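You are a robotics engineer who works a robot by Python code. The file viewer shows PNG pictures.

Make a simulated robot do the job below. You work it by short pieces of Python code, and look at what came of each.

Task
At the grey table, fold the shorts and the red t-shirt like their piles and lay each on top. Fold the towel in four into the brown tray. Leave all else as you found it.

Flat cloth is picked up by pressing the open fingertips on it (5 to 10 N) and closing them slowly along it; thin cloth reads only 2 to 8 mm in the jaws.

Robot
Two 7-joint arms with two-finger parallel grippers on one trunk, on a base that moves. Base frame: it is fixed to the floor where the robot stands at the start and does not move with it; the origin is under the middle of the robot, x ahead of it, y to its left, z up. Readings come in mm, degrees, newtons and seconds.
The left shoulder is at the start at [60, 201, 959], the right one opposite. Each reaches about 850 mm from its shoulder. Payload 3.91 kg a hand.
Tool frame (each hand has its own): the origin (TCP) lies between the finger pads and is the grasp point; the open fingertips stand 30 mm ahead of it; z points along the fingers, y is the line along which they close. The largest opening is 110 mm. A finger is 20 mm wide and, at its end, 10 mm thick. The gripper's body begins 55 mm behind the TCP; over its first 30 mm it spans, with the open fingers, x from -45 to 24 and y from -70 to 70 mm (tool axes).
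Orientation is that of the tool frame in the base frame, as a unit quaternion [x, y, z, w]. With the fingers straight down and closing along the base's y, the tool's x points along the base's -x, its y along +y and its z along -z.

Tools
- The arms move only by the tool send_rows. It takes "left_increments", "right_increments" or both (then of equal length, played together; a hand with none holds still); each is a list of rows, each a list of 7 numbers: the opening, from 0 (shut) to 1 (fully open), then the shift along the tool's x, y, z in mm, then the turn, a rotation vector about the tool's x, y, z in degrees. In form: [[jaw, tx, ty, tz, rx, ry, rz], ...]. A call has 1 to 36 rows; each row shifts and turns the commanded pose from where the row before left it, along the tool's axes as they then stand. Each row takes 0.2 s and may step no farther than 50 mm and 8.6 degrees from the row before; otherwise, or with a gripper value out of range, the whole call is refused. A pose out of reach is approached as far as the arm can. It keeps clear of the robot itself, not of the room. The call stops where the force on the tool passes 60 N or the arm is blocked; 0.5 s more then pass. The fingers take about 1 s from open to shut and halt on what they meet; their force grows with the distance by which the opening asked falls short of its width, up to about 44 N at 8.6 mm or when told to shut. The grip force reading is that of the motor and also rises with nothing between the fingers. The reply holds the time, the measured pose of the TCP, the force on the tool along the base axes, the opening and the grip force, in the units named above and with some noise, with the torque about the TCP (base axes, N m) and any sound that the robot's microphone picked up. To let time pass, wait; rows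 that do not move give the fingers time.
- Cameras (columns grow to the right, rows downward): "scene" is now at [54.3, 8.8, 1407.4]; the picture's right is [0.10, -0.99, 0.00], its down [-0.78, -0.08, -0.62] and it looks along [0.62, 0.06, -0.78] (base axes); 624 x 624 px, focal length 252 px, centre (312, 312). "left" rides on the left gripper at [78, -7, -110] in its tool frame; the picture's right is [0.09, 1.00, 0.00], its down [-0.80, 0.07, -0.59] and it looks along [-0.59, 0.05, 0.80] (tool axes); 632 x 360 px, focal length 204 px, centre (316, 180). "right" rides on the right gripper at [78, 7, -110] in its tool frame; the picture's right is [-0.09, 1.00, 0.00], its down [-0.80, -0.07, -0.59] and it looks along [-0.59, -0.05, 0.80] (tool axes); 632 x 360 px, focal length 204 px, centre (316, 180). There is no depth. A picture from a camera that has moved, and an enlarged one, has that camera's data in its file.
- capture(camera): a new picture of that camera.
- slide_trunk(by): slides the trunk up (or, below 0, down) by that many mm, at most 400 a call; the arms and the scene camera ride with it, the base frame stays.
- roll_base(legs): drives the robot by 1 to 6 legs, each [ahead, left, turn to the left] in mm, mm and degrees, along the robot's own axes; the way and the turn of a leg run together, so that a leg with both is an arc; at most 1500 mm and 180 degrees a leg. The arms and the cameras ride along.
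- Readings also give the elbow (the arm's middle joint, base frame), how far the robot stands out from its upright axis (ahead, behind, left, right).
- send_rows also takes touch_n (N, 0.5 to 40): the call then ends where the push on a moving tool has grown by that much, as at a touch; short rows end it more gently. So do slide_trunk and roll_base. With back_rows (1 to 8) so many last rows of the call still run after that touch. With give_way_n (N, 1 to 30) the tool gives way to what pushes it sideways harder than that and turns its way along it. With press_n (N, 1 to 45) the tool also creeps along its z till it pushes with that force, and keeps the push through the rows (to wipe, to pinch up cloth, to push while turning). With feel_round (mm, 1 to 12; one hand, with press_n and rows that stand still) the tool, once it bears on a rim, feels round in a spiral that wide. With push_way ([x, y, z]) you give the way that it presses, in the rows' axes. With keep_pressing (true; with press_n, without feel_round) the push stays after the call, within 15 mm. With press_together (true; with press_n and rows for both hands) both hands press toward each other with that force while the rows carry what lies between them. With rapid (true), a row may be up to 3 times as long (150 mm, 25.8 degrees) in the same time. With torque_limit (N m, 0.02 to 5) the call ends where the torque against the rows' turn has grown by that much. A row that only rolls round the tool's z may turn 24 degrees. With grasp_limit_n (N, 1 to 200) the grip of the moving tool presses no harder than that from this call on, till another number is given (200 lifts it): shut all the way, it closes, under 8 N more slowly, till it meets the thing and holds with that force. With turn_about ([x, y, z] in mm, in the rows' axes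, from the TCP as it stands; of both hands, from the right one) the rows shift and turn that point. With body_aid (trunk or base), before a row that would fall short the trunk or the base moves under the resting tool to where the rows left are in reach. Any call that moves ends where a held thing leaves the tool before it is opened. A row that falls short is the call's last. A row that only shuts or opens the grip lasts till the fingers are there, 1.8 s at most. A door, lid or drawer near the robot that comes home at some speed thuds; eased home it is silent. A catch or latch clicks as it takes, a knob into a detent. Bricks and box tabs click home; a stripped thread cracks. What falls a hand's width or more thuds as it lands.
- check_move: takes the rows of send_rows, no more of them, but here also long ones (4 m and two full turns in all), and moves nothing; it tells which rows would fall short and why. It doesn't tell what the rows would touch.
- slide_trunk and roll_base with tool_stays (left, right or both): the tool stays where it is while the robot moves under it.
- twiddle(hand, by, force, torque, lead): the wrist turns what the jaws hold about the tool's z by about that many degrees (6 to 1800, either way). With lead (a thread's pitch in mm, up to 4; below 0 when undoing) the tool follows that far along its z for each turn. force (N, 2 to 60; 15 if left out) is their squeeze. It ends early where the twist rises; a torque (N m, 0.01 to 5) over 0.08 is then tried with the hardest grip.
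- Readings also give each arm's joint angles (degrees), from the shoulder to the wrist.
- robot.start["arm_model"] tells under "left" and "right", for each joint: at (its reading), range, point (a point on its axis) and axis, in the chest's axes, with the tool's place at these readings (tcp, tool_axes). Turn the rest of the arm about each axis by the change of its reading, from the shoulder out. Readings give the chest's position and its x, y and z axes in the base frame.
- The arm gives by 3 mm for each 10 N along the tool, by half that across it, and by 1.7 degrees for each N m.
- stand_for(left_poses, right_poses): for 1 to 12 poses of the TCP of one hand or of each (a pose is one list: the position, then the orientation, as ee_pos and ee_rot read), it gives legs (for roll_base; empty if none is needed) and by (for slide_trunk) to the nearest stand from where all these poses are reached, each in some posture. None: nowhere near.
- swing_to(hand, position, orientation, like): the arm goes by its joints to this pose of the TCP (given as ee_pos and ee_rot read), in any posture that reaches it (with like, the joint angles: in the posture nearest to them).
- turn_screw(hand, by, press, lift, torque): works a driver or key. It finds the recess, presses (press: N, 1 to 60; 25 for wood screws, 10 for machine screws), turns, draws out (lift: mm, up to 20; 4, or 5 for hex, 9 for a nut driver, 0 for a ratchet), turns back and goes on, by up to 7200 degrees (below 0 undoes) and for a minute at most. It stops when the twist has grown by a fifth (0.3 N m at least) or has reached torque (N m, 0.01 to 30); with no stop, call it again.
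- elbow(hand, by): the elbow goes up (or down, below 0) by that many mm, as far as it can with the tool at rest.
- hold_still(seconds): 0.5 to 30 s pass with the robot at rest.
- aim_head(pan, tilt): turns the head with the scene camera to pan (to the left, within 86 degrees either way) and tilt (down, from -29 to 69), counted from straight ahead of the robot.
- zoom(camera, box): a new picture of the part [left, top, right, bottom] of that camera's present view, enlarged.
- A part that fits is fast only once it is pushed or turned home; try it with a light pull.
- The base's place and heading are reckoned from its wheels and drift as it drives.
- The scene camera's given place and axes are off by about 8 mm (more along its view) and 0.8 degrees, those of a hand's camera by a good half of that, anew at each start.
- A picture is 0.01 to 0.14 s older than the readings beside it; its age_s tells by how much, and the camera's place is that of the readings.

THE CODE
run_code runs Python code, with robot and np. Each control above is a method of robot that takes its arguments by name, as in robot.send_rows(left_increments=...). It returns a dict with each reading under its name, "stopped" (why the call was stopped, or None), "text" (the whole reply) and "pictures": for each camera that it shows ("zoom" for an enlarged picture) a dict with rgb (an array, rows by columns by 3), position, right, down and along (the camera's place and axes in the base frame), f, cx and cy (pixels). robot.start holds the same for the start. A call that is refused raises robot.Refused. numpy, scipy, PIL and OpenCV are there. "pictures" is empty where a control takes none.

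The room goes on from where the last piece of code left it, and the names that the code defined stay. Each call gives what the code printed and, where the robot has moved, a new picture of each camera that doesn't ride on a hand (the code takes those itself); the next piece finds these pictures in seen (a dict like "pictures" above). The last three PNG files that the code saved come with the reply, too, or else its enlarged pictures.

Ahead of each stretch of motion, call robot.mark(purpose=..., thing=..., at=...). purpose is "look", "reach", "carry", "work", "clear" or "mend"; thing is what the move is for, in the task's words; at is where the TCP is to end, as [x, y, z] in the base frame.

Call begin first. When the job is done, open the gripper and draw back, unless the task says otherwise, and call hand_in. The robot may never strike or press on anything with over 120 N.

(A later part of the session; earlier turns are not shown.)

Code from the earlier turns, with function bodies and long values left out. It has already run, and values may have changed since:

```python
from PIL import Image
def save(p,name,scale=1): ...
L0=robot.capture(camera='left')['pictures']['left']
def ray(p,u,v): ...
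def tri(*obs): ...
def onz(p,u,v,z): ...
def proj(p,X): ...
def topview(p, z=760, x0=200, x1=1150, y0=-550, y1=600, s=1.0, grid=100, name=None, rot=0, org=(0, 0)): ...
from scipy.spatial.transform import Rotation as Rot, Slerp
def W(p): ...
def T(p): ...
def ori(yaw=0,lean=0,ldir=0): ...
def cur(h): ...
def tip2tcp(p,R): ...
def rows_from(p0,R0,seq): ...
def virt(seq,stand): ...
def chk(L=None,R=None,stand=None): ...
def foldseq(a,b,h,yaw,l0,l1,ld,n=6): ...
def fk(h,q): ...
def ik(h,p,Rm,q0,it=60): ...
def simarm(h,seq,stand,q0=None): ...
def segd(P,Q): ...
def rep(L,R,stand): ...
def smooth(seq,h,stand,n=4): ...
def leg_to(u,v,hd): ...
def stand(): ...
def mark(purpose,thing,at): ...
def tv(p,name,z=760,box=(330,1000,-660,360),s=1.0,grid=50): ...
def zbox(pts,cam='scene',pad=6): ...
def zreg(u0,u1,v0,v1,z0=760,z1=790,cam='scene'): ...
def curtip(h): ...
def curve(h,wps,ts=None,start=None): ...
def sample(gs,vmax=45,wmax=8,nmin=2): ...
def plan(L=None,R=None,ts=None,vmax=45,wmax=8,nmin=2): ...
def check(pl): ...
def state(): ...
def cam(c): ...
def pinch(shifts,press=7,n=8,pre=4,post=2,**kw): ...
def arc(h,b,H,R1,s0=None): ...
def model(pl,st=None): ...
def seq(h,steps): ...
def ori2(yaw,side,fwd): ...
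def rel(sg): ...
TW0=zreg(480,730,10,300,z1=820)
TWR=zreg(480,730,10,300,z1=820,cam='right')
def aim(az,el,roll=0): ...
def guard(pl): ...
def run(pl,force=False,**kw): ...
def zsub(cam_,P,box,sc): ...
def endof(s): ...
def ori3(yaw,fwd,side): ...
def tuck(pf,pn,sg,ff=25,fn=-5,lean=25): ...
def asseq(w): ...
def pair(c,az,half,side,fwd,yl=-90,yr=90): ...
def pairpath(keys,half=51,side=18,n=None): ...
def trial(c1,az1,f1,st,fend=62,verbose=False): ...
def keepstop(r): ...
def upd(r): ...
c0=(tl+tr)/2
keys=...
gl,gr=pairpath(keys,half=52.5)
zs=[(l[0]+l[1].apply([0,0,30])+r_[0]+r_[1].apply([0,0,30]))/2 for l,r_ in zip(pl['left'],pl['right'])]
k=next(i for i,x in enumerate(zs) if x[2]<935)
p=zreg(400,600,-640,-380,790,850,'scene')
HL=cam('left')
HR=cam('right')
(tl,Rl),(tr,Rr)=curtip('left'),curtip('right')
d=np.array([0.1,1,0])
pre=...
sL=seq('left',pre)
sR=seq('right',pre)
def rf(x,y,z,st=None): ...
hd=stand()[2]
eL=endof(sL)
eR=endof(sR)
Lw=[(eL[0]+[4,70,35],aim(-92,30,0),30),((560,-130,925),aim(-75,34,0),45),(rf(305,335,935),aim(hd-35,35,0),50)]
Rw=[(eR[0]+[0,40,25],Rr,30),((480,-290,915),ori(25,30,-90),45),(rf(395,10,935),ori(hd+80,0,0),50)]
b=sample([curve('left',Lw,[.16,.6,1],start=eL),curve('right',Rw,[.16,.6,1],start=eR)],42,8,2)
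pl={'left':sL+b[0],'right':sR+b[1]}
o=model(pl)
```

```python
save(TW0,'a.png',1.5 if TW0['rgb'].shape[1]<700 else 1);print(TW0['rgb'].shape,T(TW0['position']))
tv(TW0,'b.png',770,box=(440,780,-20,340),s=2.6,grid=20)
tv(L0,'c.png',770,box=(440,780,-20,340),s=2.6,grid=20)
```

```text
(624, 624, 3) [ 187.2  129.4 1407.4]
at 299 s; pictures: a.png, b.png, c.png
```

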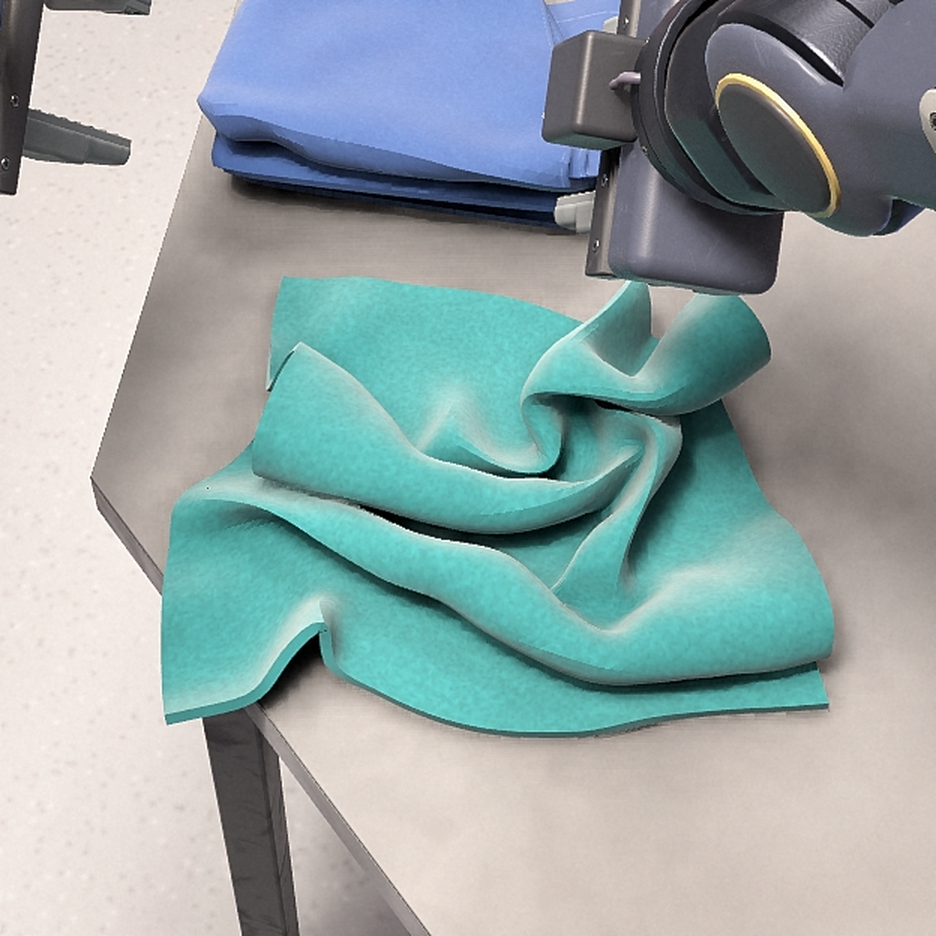

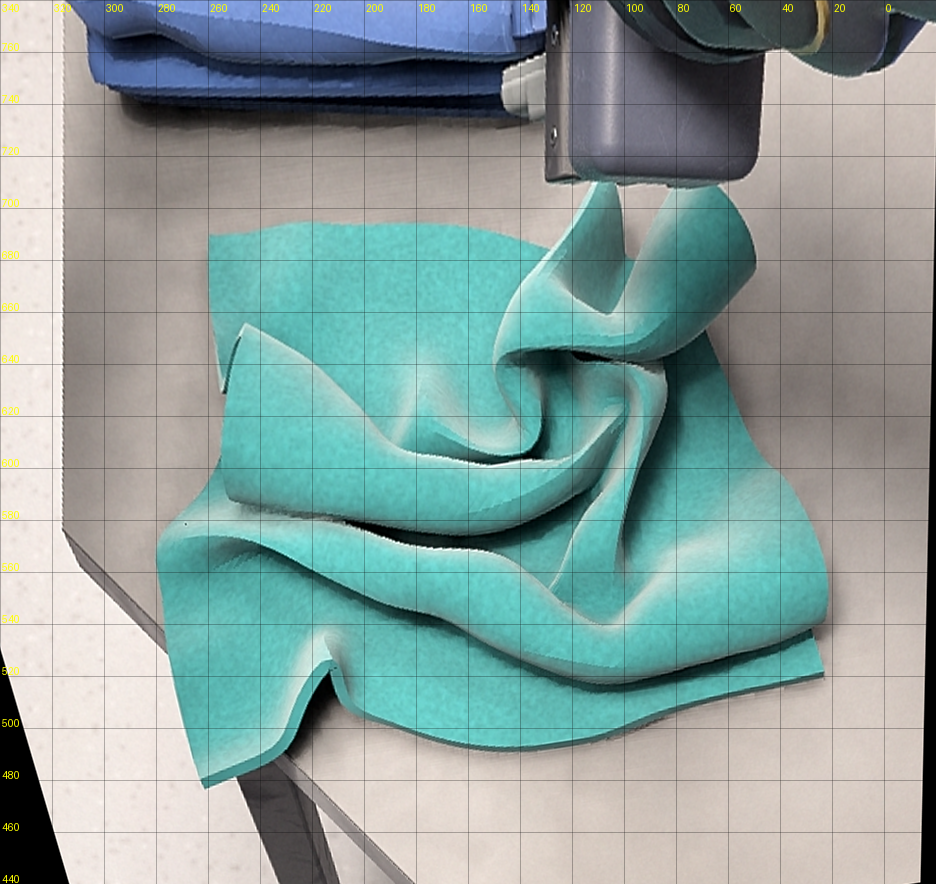

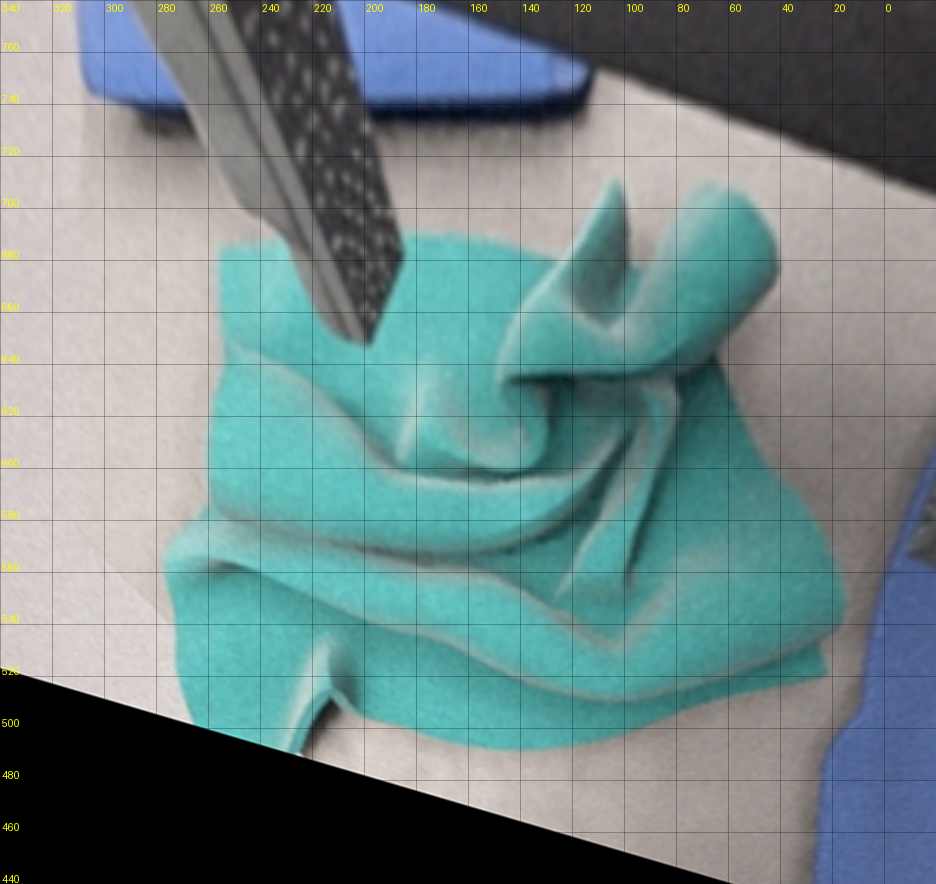

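```python
print(robot.start['arm_model']['left']['range'],robot.start['arm_model']['right']['range'])
x,e=tri((TW0,166/1.5,722/1.5),(TWR,1105-632,650-360));print('NL',T(x).round(0),e)
Rg=aim(-45,30,0);tipg=np.array([502,250,772.]);hov=tipg-Rg.apply([0,0,1])*85+[0,0,15]
Lw=[(eL[0]+[18,65,30],Rl,30),((590,-130,915),aim(-90,32,0),40),((540,130,915),aim(-68,34,0),46),((470,280,880),aim(-50,32,0),50),(hov,Rg,50)]
Rw=[(eR[0]+[0,30,18],Rr,30),((452,-335,885),ori(15,45,-85),40),((460,-295,925),ori(45,15,-80),46),((466,-268,938),ori2(72,12,0),50),((468,-260,940),ori2(80,20,0),50)]
ts=[.11,.42,.72,.92,1]
b=sample([curve('left',Lw,ts,start=eL),curve('right',Rw,ts,start=eR)],44,8,2)
pl={'left':sL+b[0],'right':sR+b[1]}
print(len(pl['left']),check(pl));o=model(pl);guard(pl)
print([round(segd(x[2],y[2])) for x,y in zip(o['left'],o['right'])])
for x in o['left'][::4]: print(x[0].round(0),x[2][1].round(0))
```

```text
[[-129.0, 129.0], [-84.0, 118.0], [-147.0, 147.0], [2.0, 152.0], [-164.0, 164.0], [-115.0, 115.0], [-172.0, 172.0]] [[-129.0, 129.0], [-84.0, 118.0], [-147.0, 147.0], [2.0, 152.0], [-164.0, 164.0], [-115.0, 115.0], [-172.0, 172.0]]
NL [479. 263. 767.] [0.4, 0.4]
27 every row is in reach
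left ikerr 0 min elbow v -15 min wrist v -243 q end [ 91.8  27.3 -16.3  97.   51.9  92.3 -67.7]
right ikerr 0 min elbow v -555 min wrist v -340 q end [ 12.3  38.6  63.3  99.9 -31.5  70.4 -39.8]
Traceback (most recent call last):
  File "code106", line 9, in <module>
    print(len(pl['left']),check(pl));o=model(pl);guard(pl)
                                                 ~~~~~^^^^
  File "code42", line 10, in guard
    if ev<-505 or wv<-550 or ez<900: raise RuntimeError(f'{h}: elbow v {ev:.0f} wrist v {wv:.0f} elbow z {ez:.0f}')
                                     ^^^^^^^^^^^^^^^^^^^^^^^^^^^^^^^^^^^^^^^^^^^^^^^^^^^^^^^^^^^^^^^^^^^^^^^^^^^^^^
RuntimeError: right: elbow v -555 wrist v -340 elbow z 1187
at 299 s; pictures: scene
```

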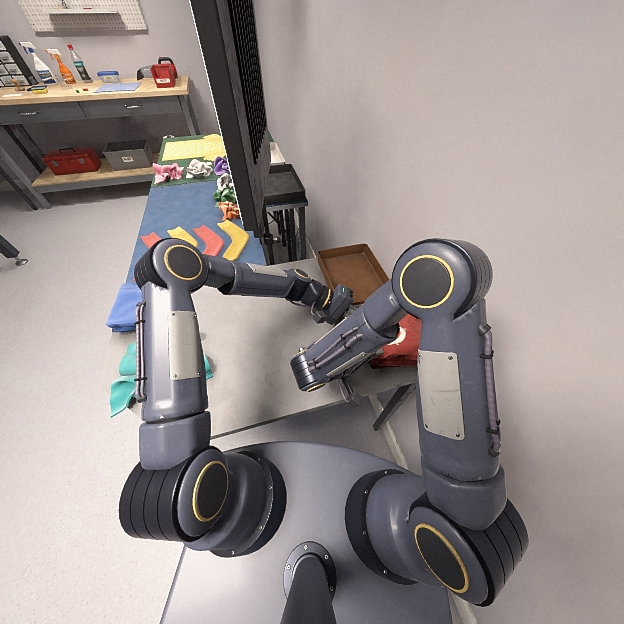

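```python
S2=(100,-10,0,2)
def from_stand(p,R,st):
    s0=stand();Rd=Rot.from_euler('z',s0[2]-st[2],degrees=True)
    return Rd.apply(np.array(p,float)-[st[0],st[1],0])+[s0[0],s0[1],0],Rd*R
hp,hR=from_stand((445,305,900),aim(-45,32,0),S2);print(hp)
Lw=[(eL[0]+[18,65,30],Rl,30),((585,-170,895),aim(-88,32,0),40),(hp,hR,50)]
Rw=[(eR[0]+[0,26,14],Rr,30),((452,-325,885),ori(0,48,-85),40),((455,-290,930),ori(8,25,-85),46)]
ts=[.2,.6,1]
b=sample([curve('left',Lw,ts,start=eL),curve('right',Rw,ts,start=eR)],44,8,2)
pl={'left':sL+b[0],'right':sR+b[1]}
o=model(pl)
mark('clear','red t-shirt',hp)
run(pl)
p=zreg(400,600,-640,-380,780,850,'scene'); save(p,'z.png',1.5)
Image.fromarray(np.vstack([cam('left')['rgb'],cam('right')['rgb']])).resize((948,1080)).save('h.png')
```

```text
[555.1  21.4 900. ]
left ikerr 0 min elbow v -15 min wrist v -243 q end [ 62.6   2.7   6.6 125.1  52.2  63.4 -47.8]
right ikerr 0 min elbow v -430 min wrist v -216 q end [-25.8  38.   35.3  98.6 -49.2  90.7  48.5]
["left joints allow a turn about the tool's z of: [120.0, -220.0]", "right joints allow a turn about the tool's z of: [130.0, -230.0]", 'stops so far: 2']
left tip [554.8  21.3 897.8] dir [0.34, -0.78, -0.53] w 50.5 gf 0.0 F [ 1.1 -1.2  0.3] elbow [ 303.4  133.9 1274. ] q [62.3, 2.4, 4.8, 125.7, 52.3, 64.3, -48.8]
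right tip [ 455.5 -290.8  930. ] dir [0.04, -0.42, -0.91] w 44.4 gf 0.2 F [-0.1 -0.3  0.1] elbow [ 270.1 -430.5 1244. ] q [-26.5, 37.4, 34.8, 99.1, -48.8, 90.4, 48.7]
t 303.8 stand [119.2, -146.8, -21.3, 2.0]
at 304 s; pictures: scene, z.png, h.png
```

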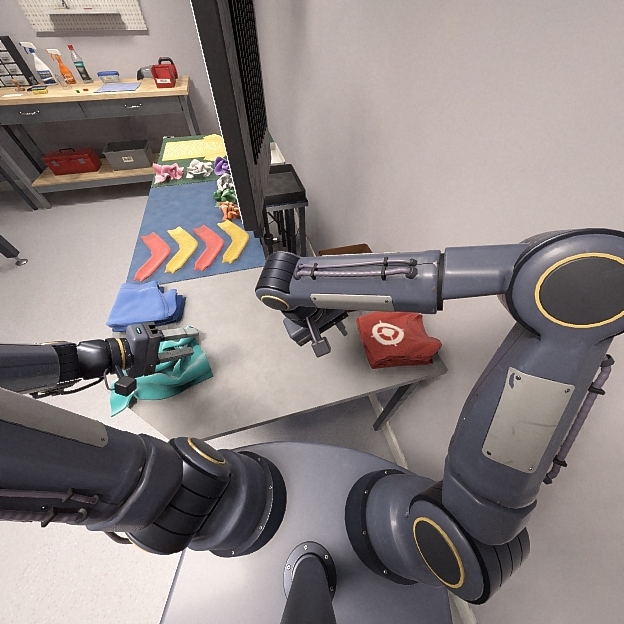

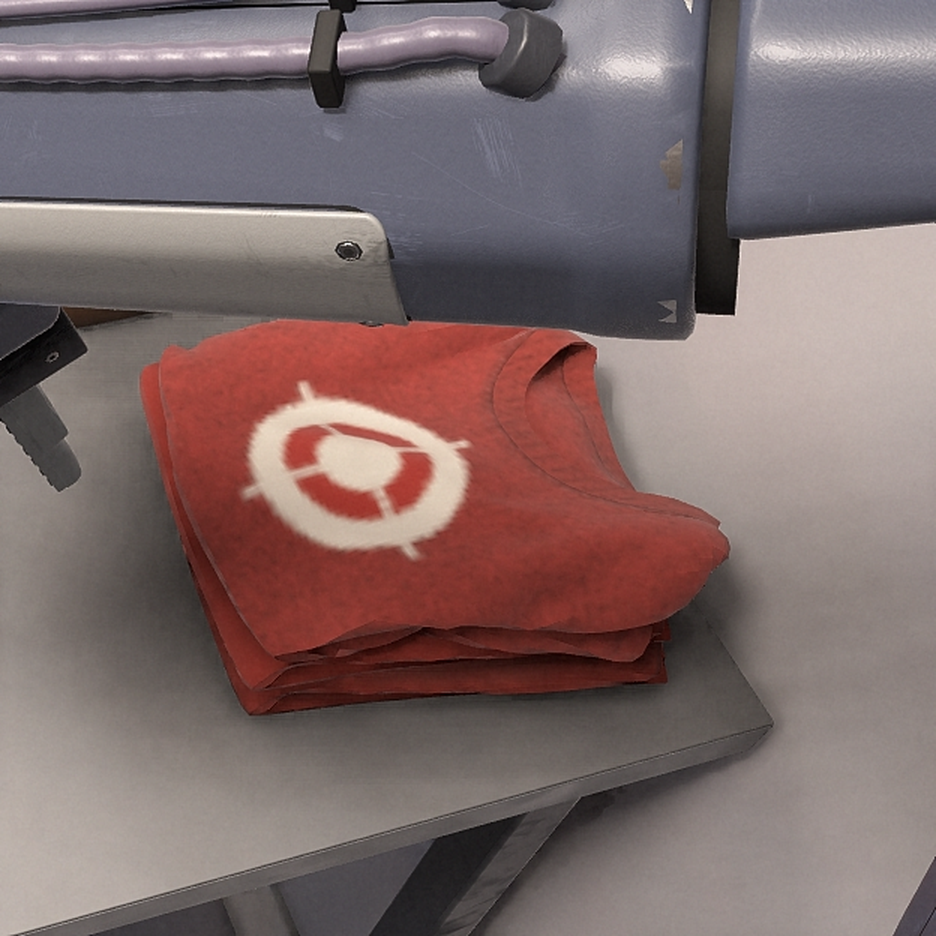

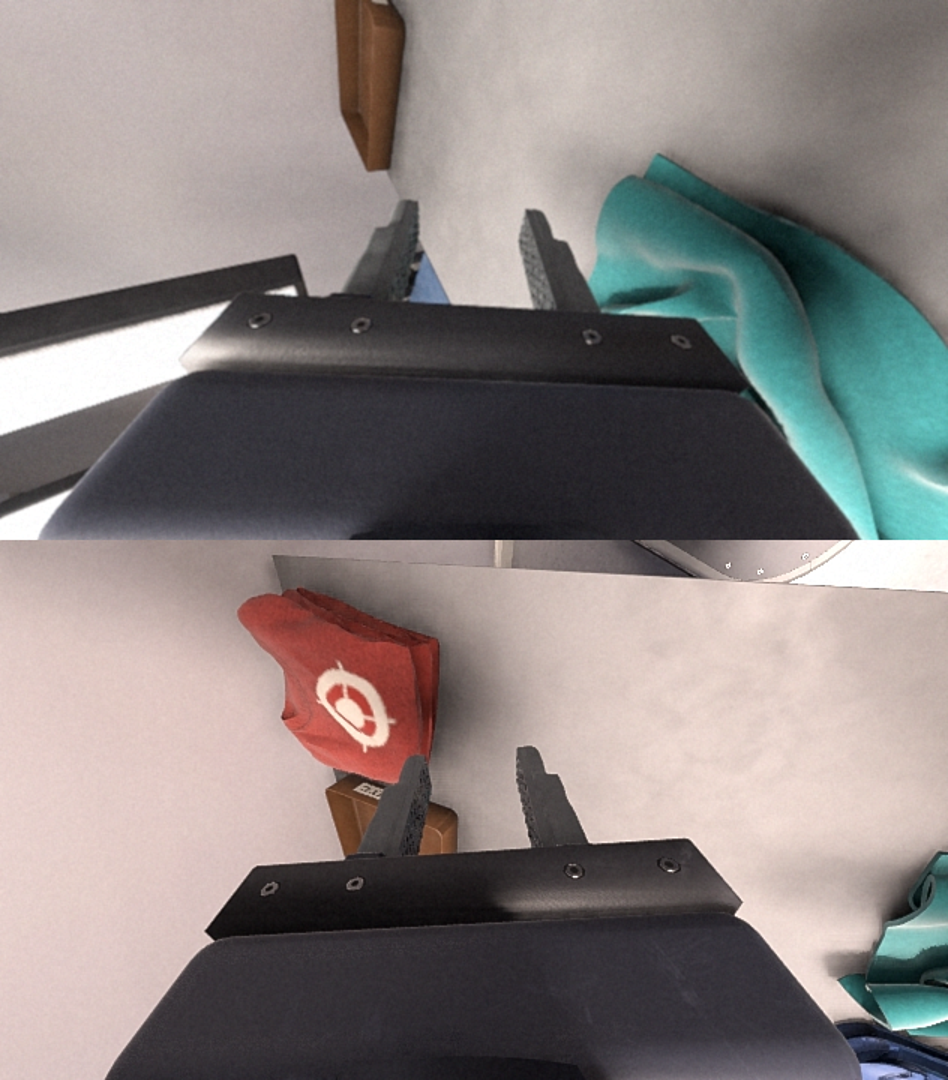

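```python
HR=cam('right');PSH=p
zr=robot.zoom(camera='right',box=[140,10,330,180])['pictures']['zoom'];save(zr,'zr.png',1.5)
for nm,o in dict(shoulder=((p,728/1.5,548/1.5),(HR,240/1.5,(607-540)/1.5)),prnt=((p,358/1.5,462/1.5),(HR,349/1.5,(712-540)/1.5)),spikeN=((p,468/1.5,443/1.5),(HR,315/1.5,(699-540)/1.5)),spikeS=((p,245/1.5,495/1.5),(HR,395/1.5,(721-540)/1.5)),neckL=((p,595/1.5,347/1.5),(HR,282/1.5,(716-540)/1.5))).items():
    x,e=tri(*o);print(nm,T(x).round(0),e)
tv(p,'t.png',822,box=(380,640,-660,-380),s=3,grid=20)
```

```text
shoulder [ 413. -582.  836.] [2.2, 2.2]
prnt [ 485. -460.  846.] [0.1, 0.1]
spikeN [ 484. -510.  840.] [0.5, 0.5]
spikeS [ 489. -416.  834.] [0.1, 0.1]
neckL [ 524. -597.  823.] [0.4, 0.4]
at 304 s; pictures: zr.png, t.png
```

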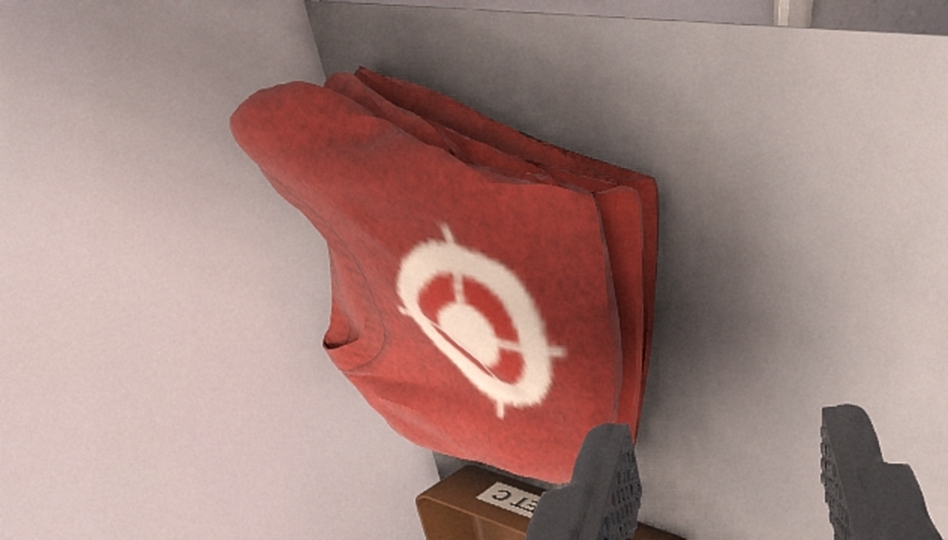

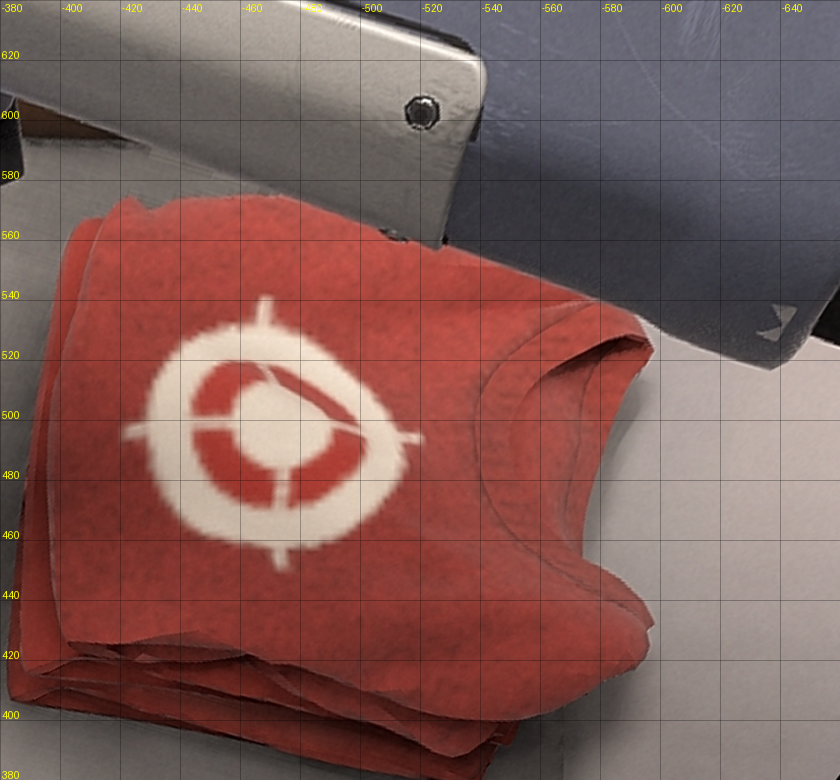

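```python
for roll in(-90,):
  for az in(-96,-80,-65):
    Rp=aim(az,23,roll);d=Rot.from_euler('z',az,degrees=True).apply([1,0,0]);tp=np.array([488,-458,0])+d*92
    pl=plan(R=[(tp+[-5,60,915],aim(az,40,roll*0.75),66),(tp+[0,0,868],Rp,70),(tp+[0,0,815],Rp,70)],vmax=35)
    print(az,tp.round(0),len(pl['right']),check(pl));o=model(pl)
print(np.round(cur('right')[1].as_matrix(),2))
```

```text
-96 [ 478. -549.    0.] 14 every row is in reach
right ikerr 0 min elbow v -487 min wrist v -336 q end [ -7.6  58.4  16.7 103.1 -91.2 100.8 -24.6]
-80 [ 504. -549.    0.] 16 every row is in reach
right ikerr 0 min elbow v -490 min wrist v -336 q end [  -7.5   55.6   15.8  110.7 -103.5   93.8  -27.5]
-65 [ 527. -541.    0.] 17 every row is in reach
right ikerr 0 min elbow v -497 min wrist v -345 q end [  -5.9   53.    15.2  117.2 -116.7   87.3  -29.7]
[[-1.  -0.1  0. ]
 [-0.1  0.9 -0.4]
 [ 0.  -0.4 -0.9]]
at 304 s; pictures: scene
```

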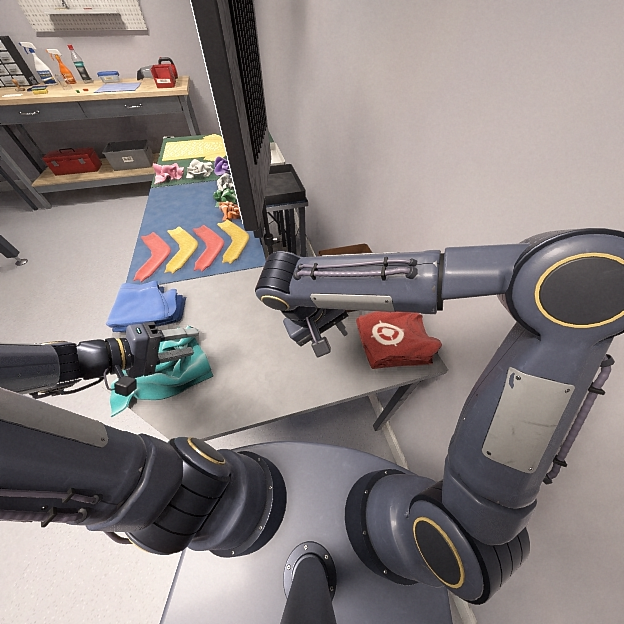

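```python
az=-94;Rp=aim(az,23,-90);print('camera side',Rp.apply([1,0,0]).round(2));assert Rp.apply([1,0,0])[2]>.8
tp=np.array([482,-552,0.])
mark('work','red t-shirt',(484,-525,830))
run(plan(R=[(tp+[-8,70,912],aim(az,40,-68),66),(tp+[0,6,880],aim(az,26,-88),70),(tp+[0,0,856],Rp,70)],vmax=38),quiet=True)
r=run(plan(R=[(tp+[0,0,808],Rp,70)],vmax=6),touch_n=10)
p=zreg(400,600,-640,-380,780,850,'scene'); save(p,'z.png',1.5);save(cam('right'),'r.png',2)
```

```text
camera side [-0.  -0.4  0.9]
["right joints allow a turn about the tool's z of: [200.0, -140.0]", 'stops so far: 2']
STOPPED stopped in row 9 (right hand): the force on the tool changed by as much as was asked; the commanded pose now lies on the row's line, as far along as the tool got
["right joints allow a turn about the tool's z of: [200.0, -140.0]", 'stops so far: 2', "stopped in row 9 (right hand): the force on the tool changed by as much as was asked; the commanded pose now lies on the row's line, as far along as the tool got"]
left tip [554.8  21.4 897.3] dir [0.34, -0.78, -0.53] w 50.5 gf 0.1 F [ 1.  -0.8  0.3] elbow [ 303.4  133.9 1273. ] q [62.3, 2.4, 4.8, 125.7, 52.3, 64.3, -48.8]
right tip [ 481.8 -551.8  820.2] dir [-0.07, -0.92, -0.39] w 69.6 gf 0.0 F [-1.2 -0.6  5.5] elbow [ 353.4 -472.7 1153. ] q [-10.6, 56.5, 13.3, 104.5, -90.6, 97.7, -25.5]
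t 309.5 stand [119.2, -146.8, -21.3, 1.3]
at 312 s; pictures: scene, z.png, r.png
```

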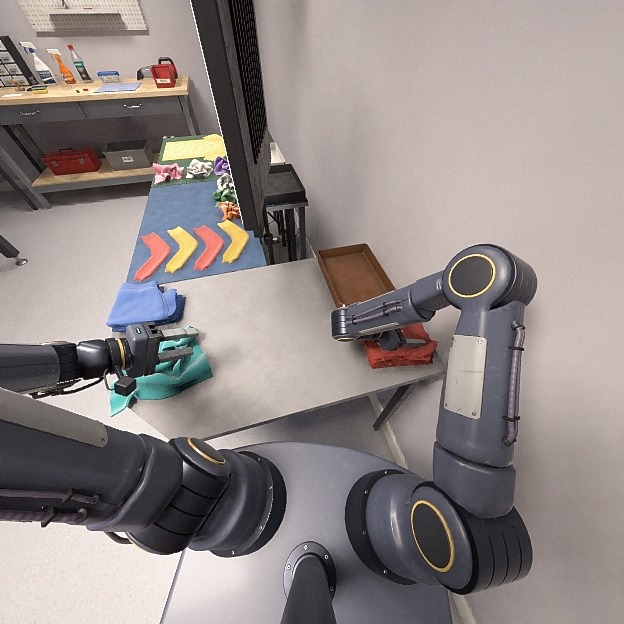

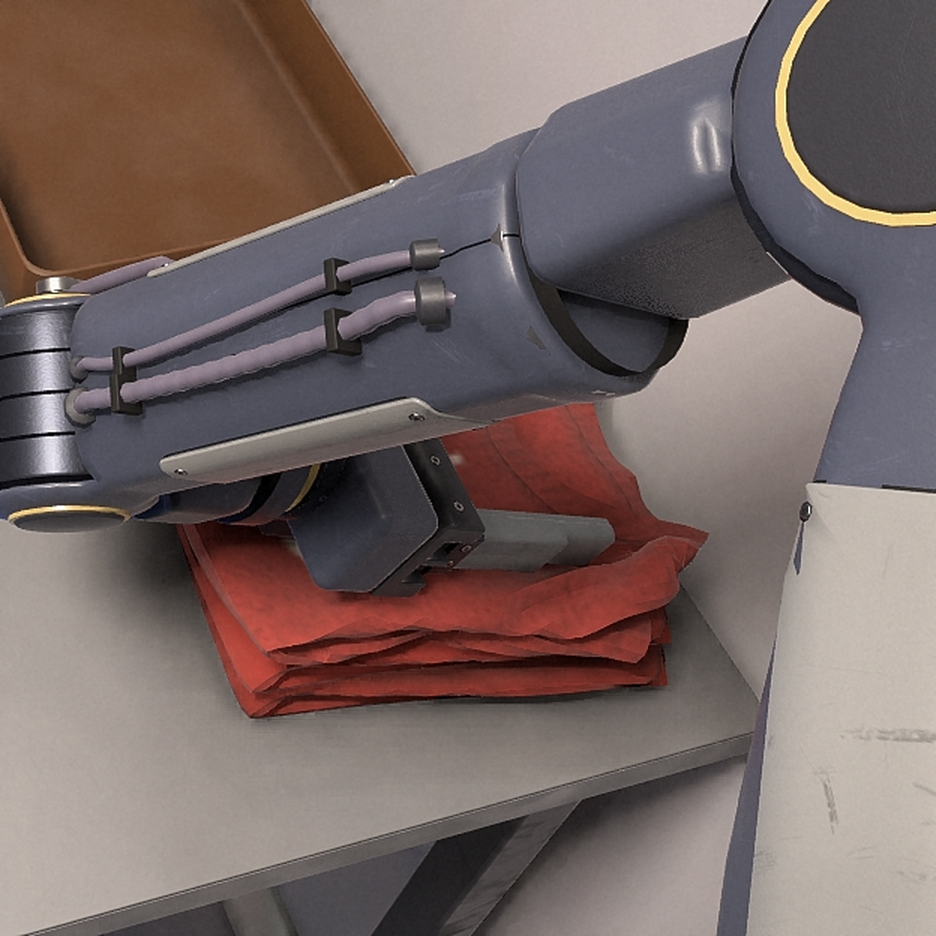

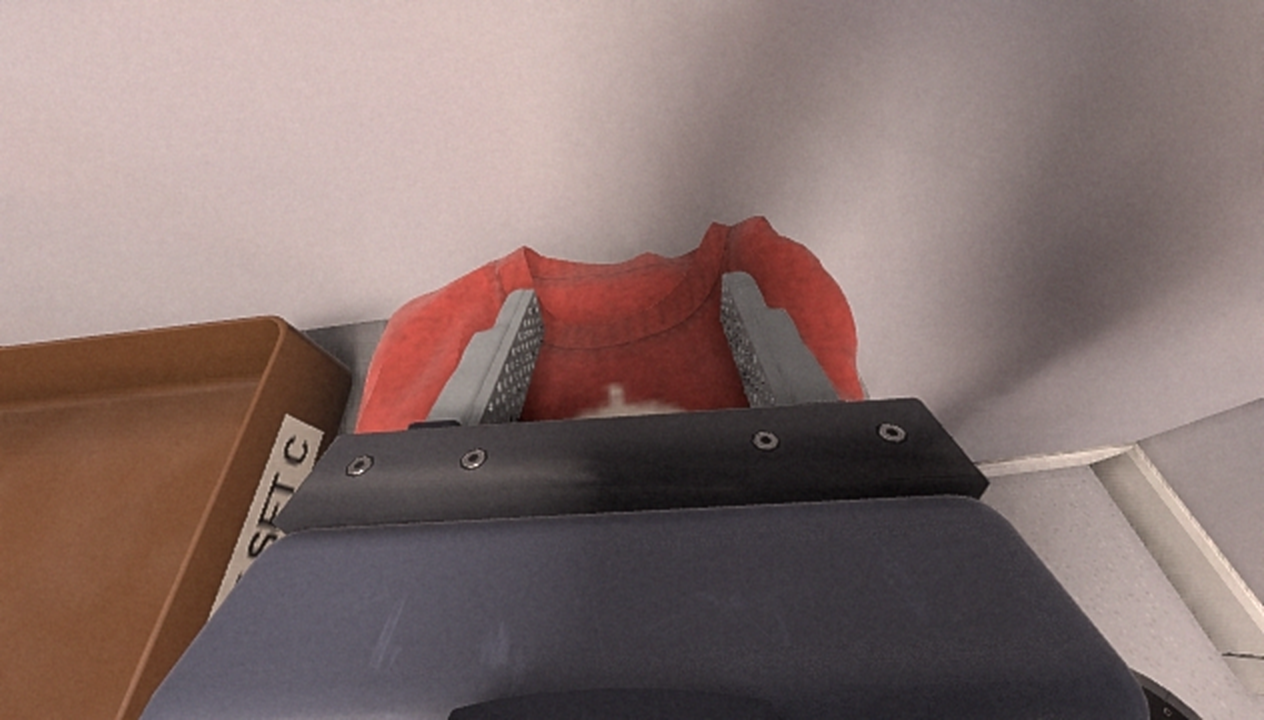

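```python
mark('clear','red t-shirt',(455,-300,955))
run(plan(R=[(tp+[0,8,862],Rp,70),(tp+[-10,100,915],aim(-92,42,-62),60),((455,-290,932),ori(0,25,-88),46)],vmax=42))
p=zreg(400,600,-640,-380,780,850,'scene'); save(p,'z.png',1.5)
HR=cam('right');zr=robot.zoom(camera='right',box=[140,10,330,180])['pictures']['zoom'];save(zr,'zr.png',1.5)
```

```text
["right joints allow a turn about the tool's z of: [130.0, -240.0]", 'stops so far: 2']
left tip [555.1  21.5 897.2] dir [0.34, -0.78, -0.53] w 50.5 gf 0.0 F [ 1.1 -0.8  0.4] elbow [ 302.1  133.4 1273. ] q [62.3, 2.3, 4.8, 125.6, 52.3, 64.4, -48.6]
right tip [ 455.2 -290.5  932.5] dir [0.01, -0.41, -0.91] w 46.4 gf 0.1 F [ 0.6 -0.9  0. ] elbow [ 262.  -420.9 1250. ] q [-29.9, 36.2, 29.6, 97.7, -45.5, 89.6, 53.2]
t 315.7 stand [119.2, -146.8, -21.3, 0.8]
at 316 s; pictures: scene, z.png, zr.png
```

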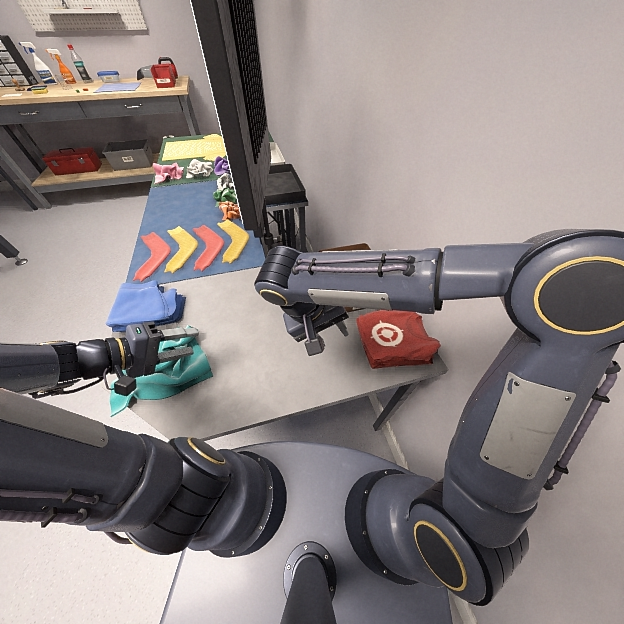

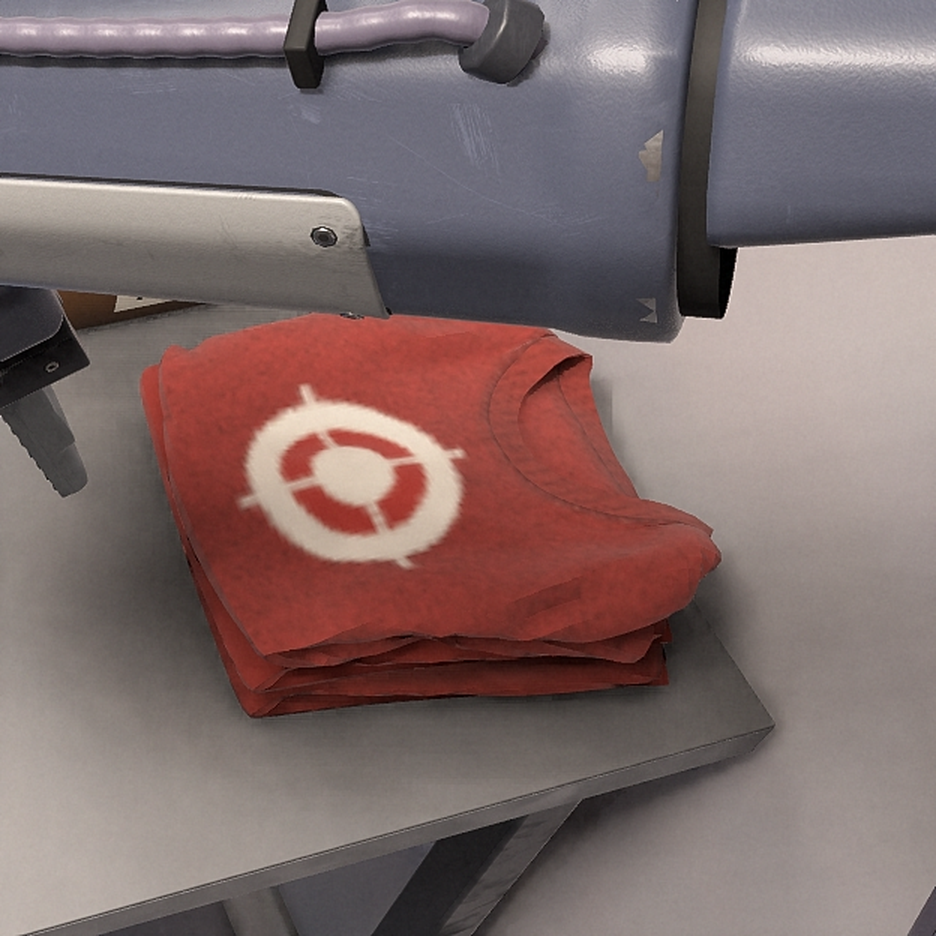

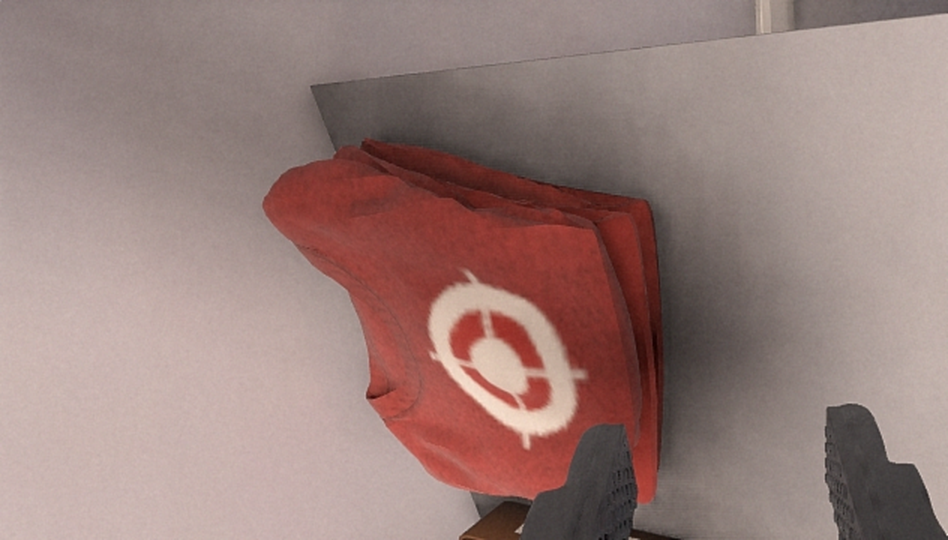

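```python
for nm,o in dict(prnt=((p,353/1.5,476/1.5),(zr,497/1.5,365/1.5)),spikeN=((p,465/1.5,453/1.5),(zr,431/1.5,355/1.5)),sh=((p,721/1.5,560/1.5),(zr,264/1.5,205/1.5))).items():
    x,e=tri(*o);print(nm,T(x).round(0),e)
mark('reach','towel',(495,255,772))
r=upd(robot.roll_base(legs=[leg_to(100,-10,0)]));print(r['stopped']);state()
p=zreg(440,760,0,330,760,820,'scene'); save(p,'z.png',1.5)
HL=cam('left');save(HL,'l.png',2)
```

```text
prnt [ 485. -460.  838.] [0.2, 0.2]
spikeN [ 488. -513.  828.] [0.3, 0.3]
sh [ 414. -580.  834.] [1.6, 1.6]
None
left tip [444.  309.1 897.1] dir [0.6, -0.6, -0.53] w 50.5 gf 0.1 F [ 1.3 -0.1  0.1] elbow [ 167.7  319.9 1273. ] q [62.3, 2.3, 4.8, 125.6, 52.3, 64.4, -48.6]
right tip [466.3 -18.1 932. ] dir [0.17, -0.38, -0.91] w 46.4 gf 0.1 F [ 1.  -0.4 -0.6] elbow [ 335.5 -210.2 1250. ] q [-29.8, 36.3, 29.6, 97.8, -45.6, 89.5, 53.1]
t 317.5 stand [101.6, -10.9, -0.1, 0.8]
at 317 s; pictures: scene, z.png, l.png
```

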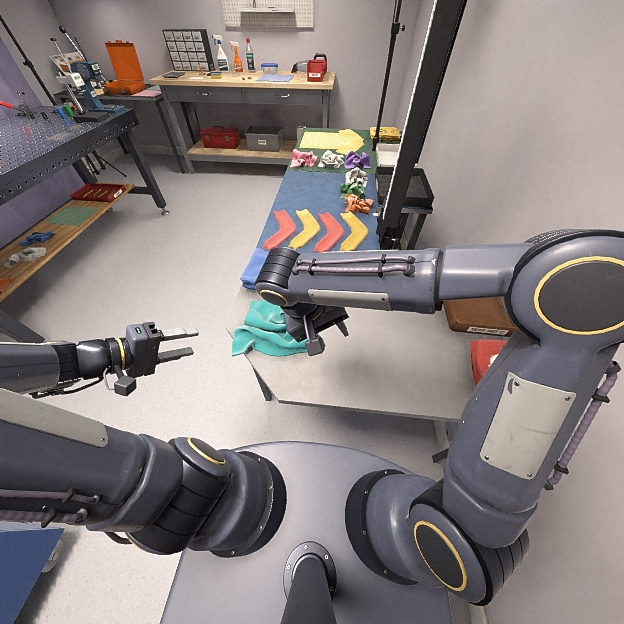

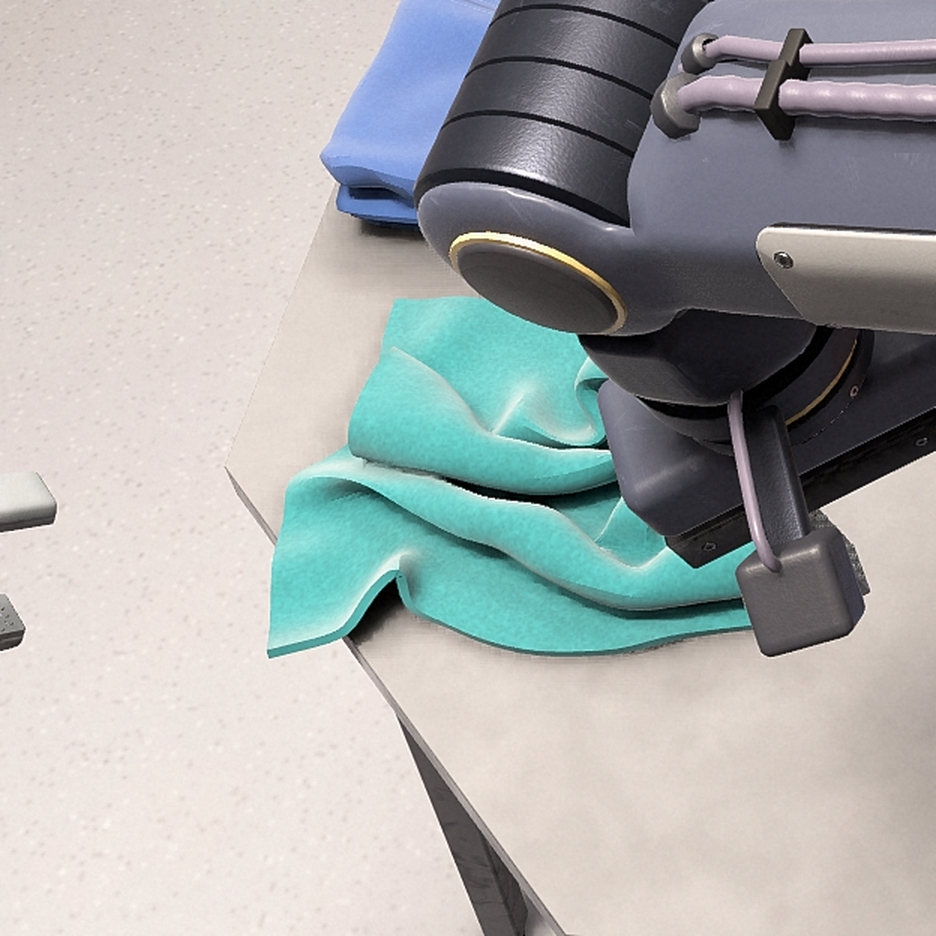

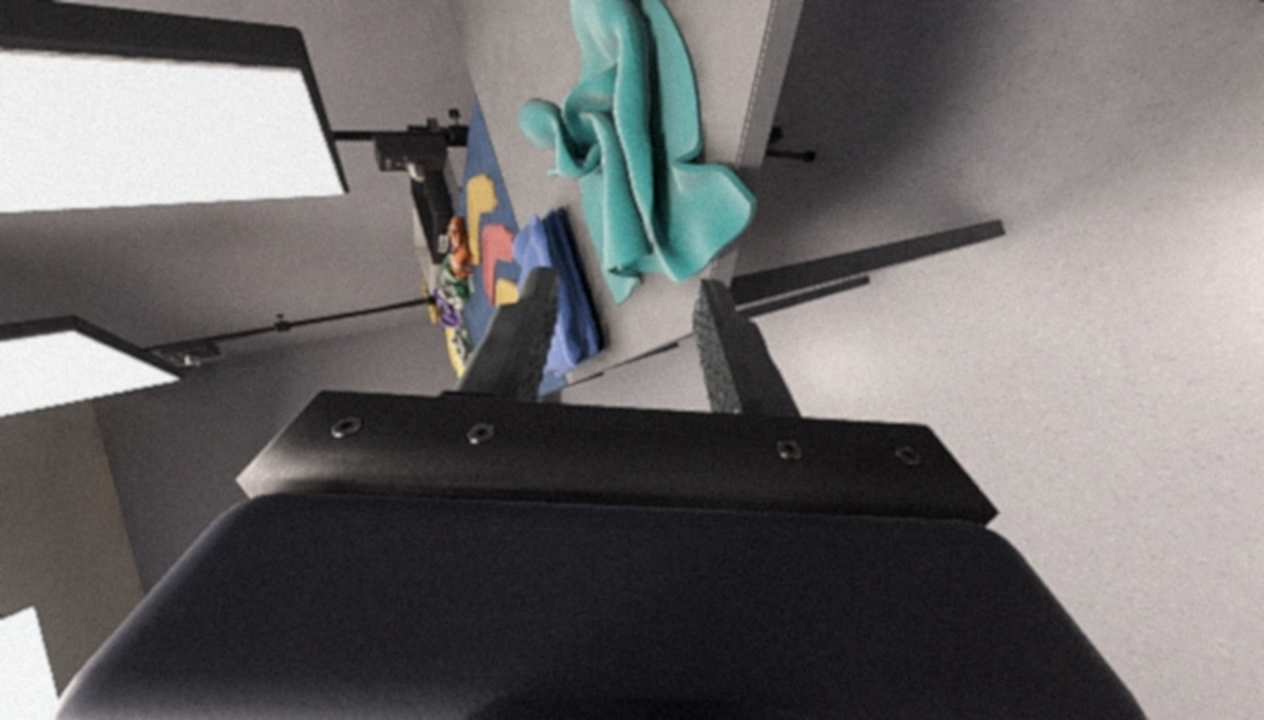

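```python
x,e=tri((p,268/1.5,656/1.5),(HL,755/2,205/2));NL=T(x);print('NL',NL.round(0),e)
x,e=tri((p,398/1.5,572/1.5),(HL,672/2,163/2));print('arch',T(x).round(0),e)
x,e=tri((p,340/1.5,637/1.5),(HL,728/2,167/2));print('edge pt',T(x).round(0),e)
x,e=tri((p,290/1.5,485/1.5),(HL,675/2,278/2));print('pleat',T(x).round(0),e)
print('chamfer',[T(onz(p,a/1.5,b/1.5,760)).round(0) for a,b in((226,466),(272,535),(352,640),(395,700),(565,932))])
print('chamfer L',[T(onz(HL,a/2,b/2,760)).round(0) for a,b in((770,5),(738,160),(715,265))])
print('shorts',T(onz(p,322/1.5,157/1.5,800)).round(0))
```

```text
NL [476. 259. 776.] [1.3, 1.3]
arch [514. 207. 793.] [1.1, 1.1]
edge pt [487. 229. 777.] [2.5, 2.5]
pleat [561. 272. 784.] [0.8, 0.8]
chamfer [array([586., 317., 760.]), array([549., 283., 760.]), array([497., 230., 760.]), array([470., 204., 760.]), array([376., 110., 760.])]
chamfer L [array([437., 164., 760.]), array([489., 220., 760.]), array([540., 273., 760.])]
shorts [762. 310. 800.]
at 317 s; pictures: none, as the robot has not moved
```

```python
Rg=aim(-34,22,0);dg=Rg.apply([0,0,1]);tipg=np.array([499,244,771.]);pre_=tipg-dg*55
Rsb=ori2(90,45,10)
pl=plan(L=[(tipg-dg*80+[0,0,35],aim(-38,26,0),42),(pre_,Rg,38)],R=[((455,-130,950),ori(45,5,0),46),((450,-220,950),Rsb,46)],vmax=30,wmax=8.4)
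print(len(pl['left']),check(pl));o=model(pl)
run(pl)
p=zreg(440,600,180,330,750,820,'scene'); save(p,'z.png',1.5)
HL=cam('left');save(HL,'l.png',2)
```

```text
14 every row is in reach
left ikerr 0 min elbow v 323 min wrist v 394 q end [ 67.3  29.3   5.7 135.3  82.1  55.9 -90.9]
right ikerr 0 min elbow v -332 min wrist v -386 q end [  24.9    0.4    2.2  115.1   27.8   70.2 -129.1]
["left joints allow a turn about the tool's z of: [80.0, -260.0]", "right joints allow a turn about the tool's z of: [300.0, -40.0]", 'stops so far: 2']
left tip [456.  272.8 792.2] dir [0.77, -0.52, -0.38] w 38.6 gf 0.1 F [ 1.3 -0.5  0. ] elbow [ 226.3  434.5 1186. ] q [66.7, 28.8, 4.8, 136.1, 82.3, 56.4, -91.5]
right tip [ 449.8 -220.6  949.6] dir [0.12, 0.71, -0.69] w 46.4 gf 0.0 F [0.2 1.1 0.7] elbow [ 162.6 -326.3 1277. ] q [20.6, 0.0, -3.3, 115.2, 27.9, 71.0, -130.1]
t 321.4 stand [101.6, -10.9, -0.1, 0.8]
at 321 s; pictures: scene, z.png, l.png
```

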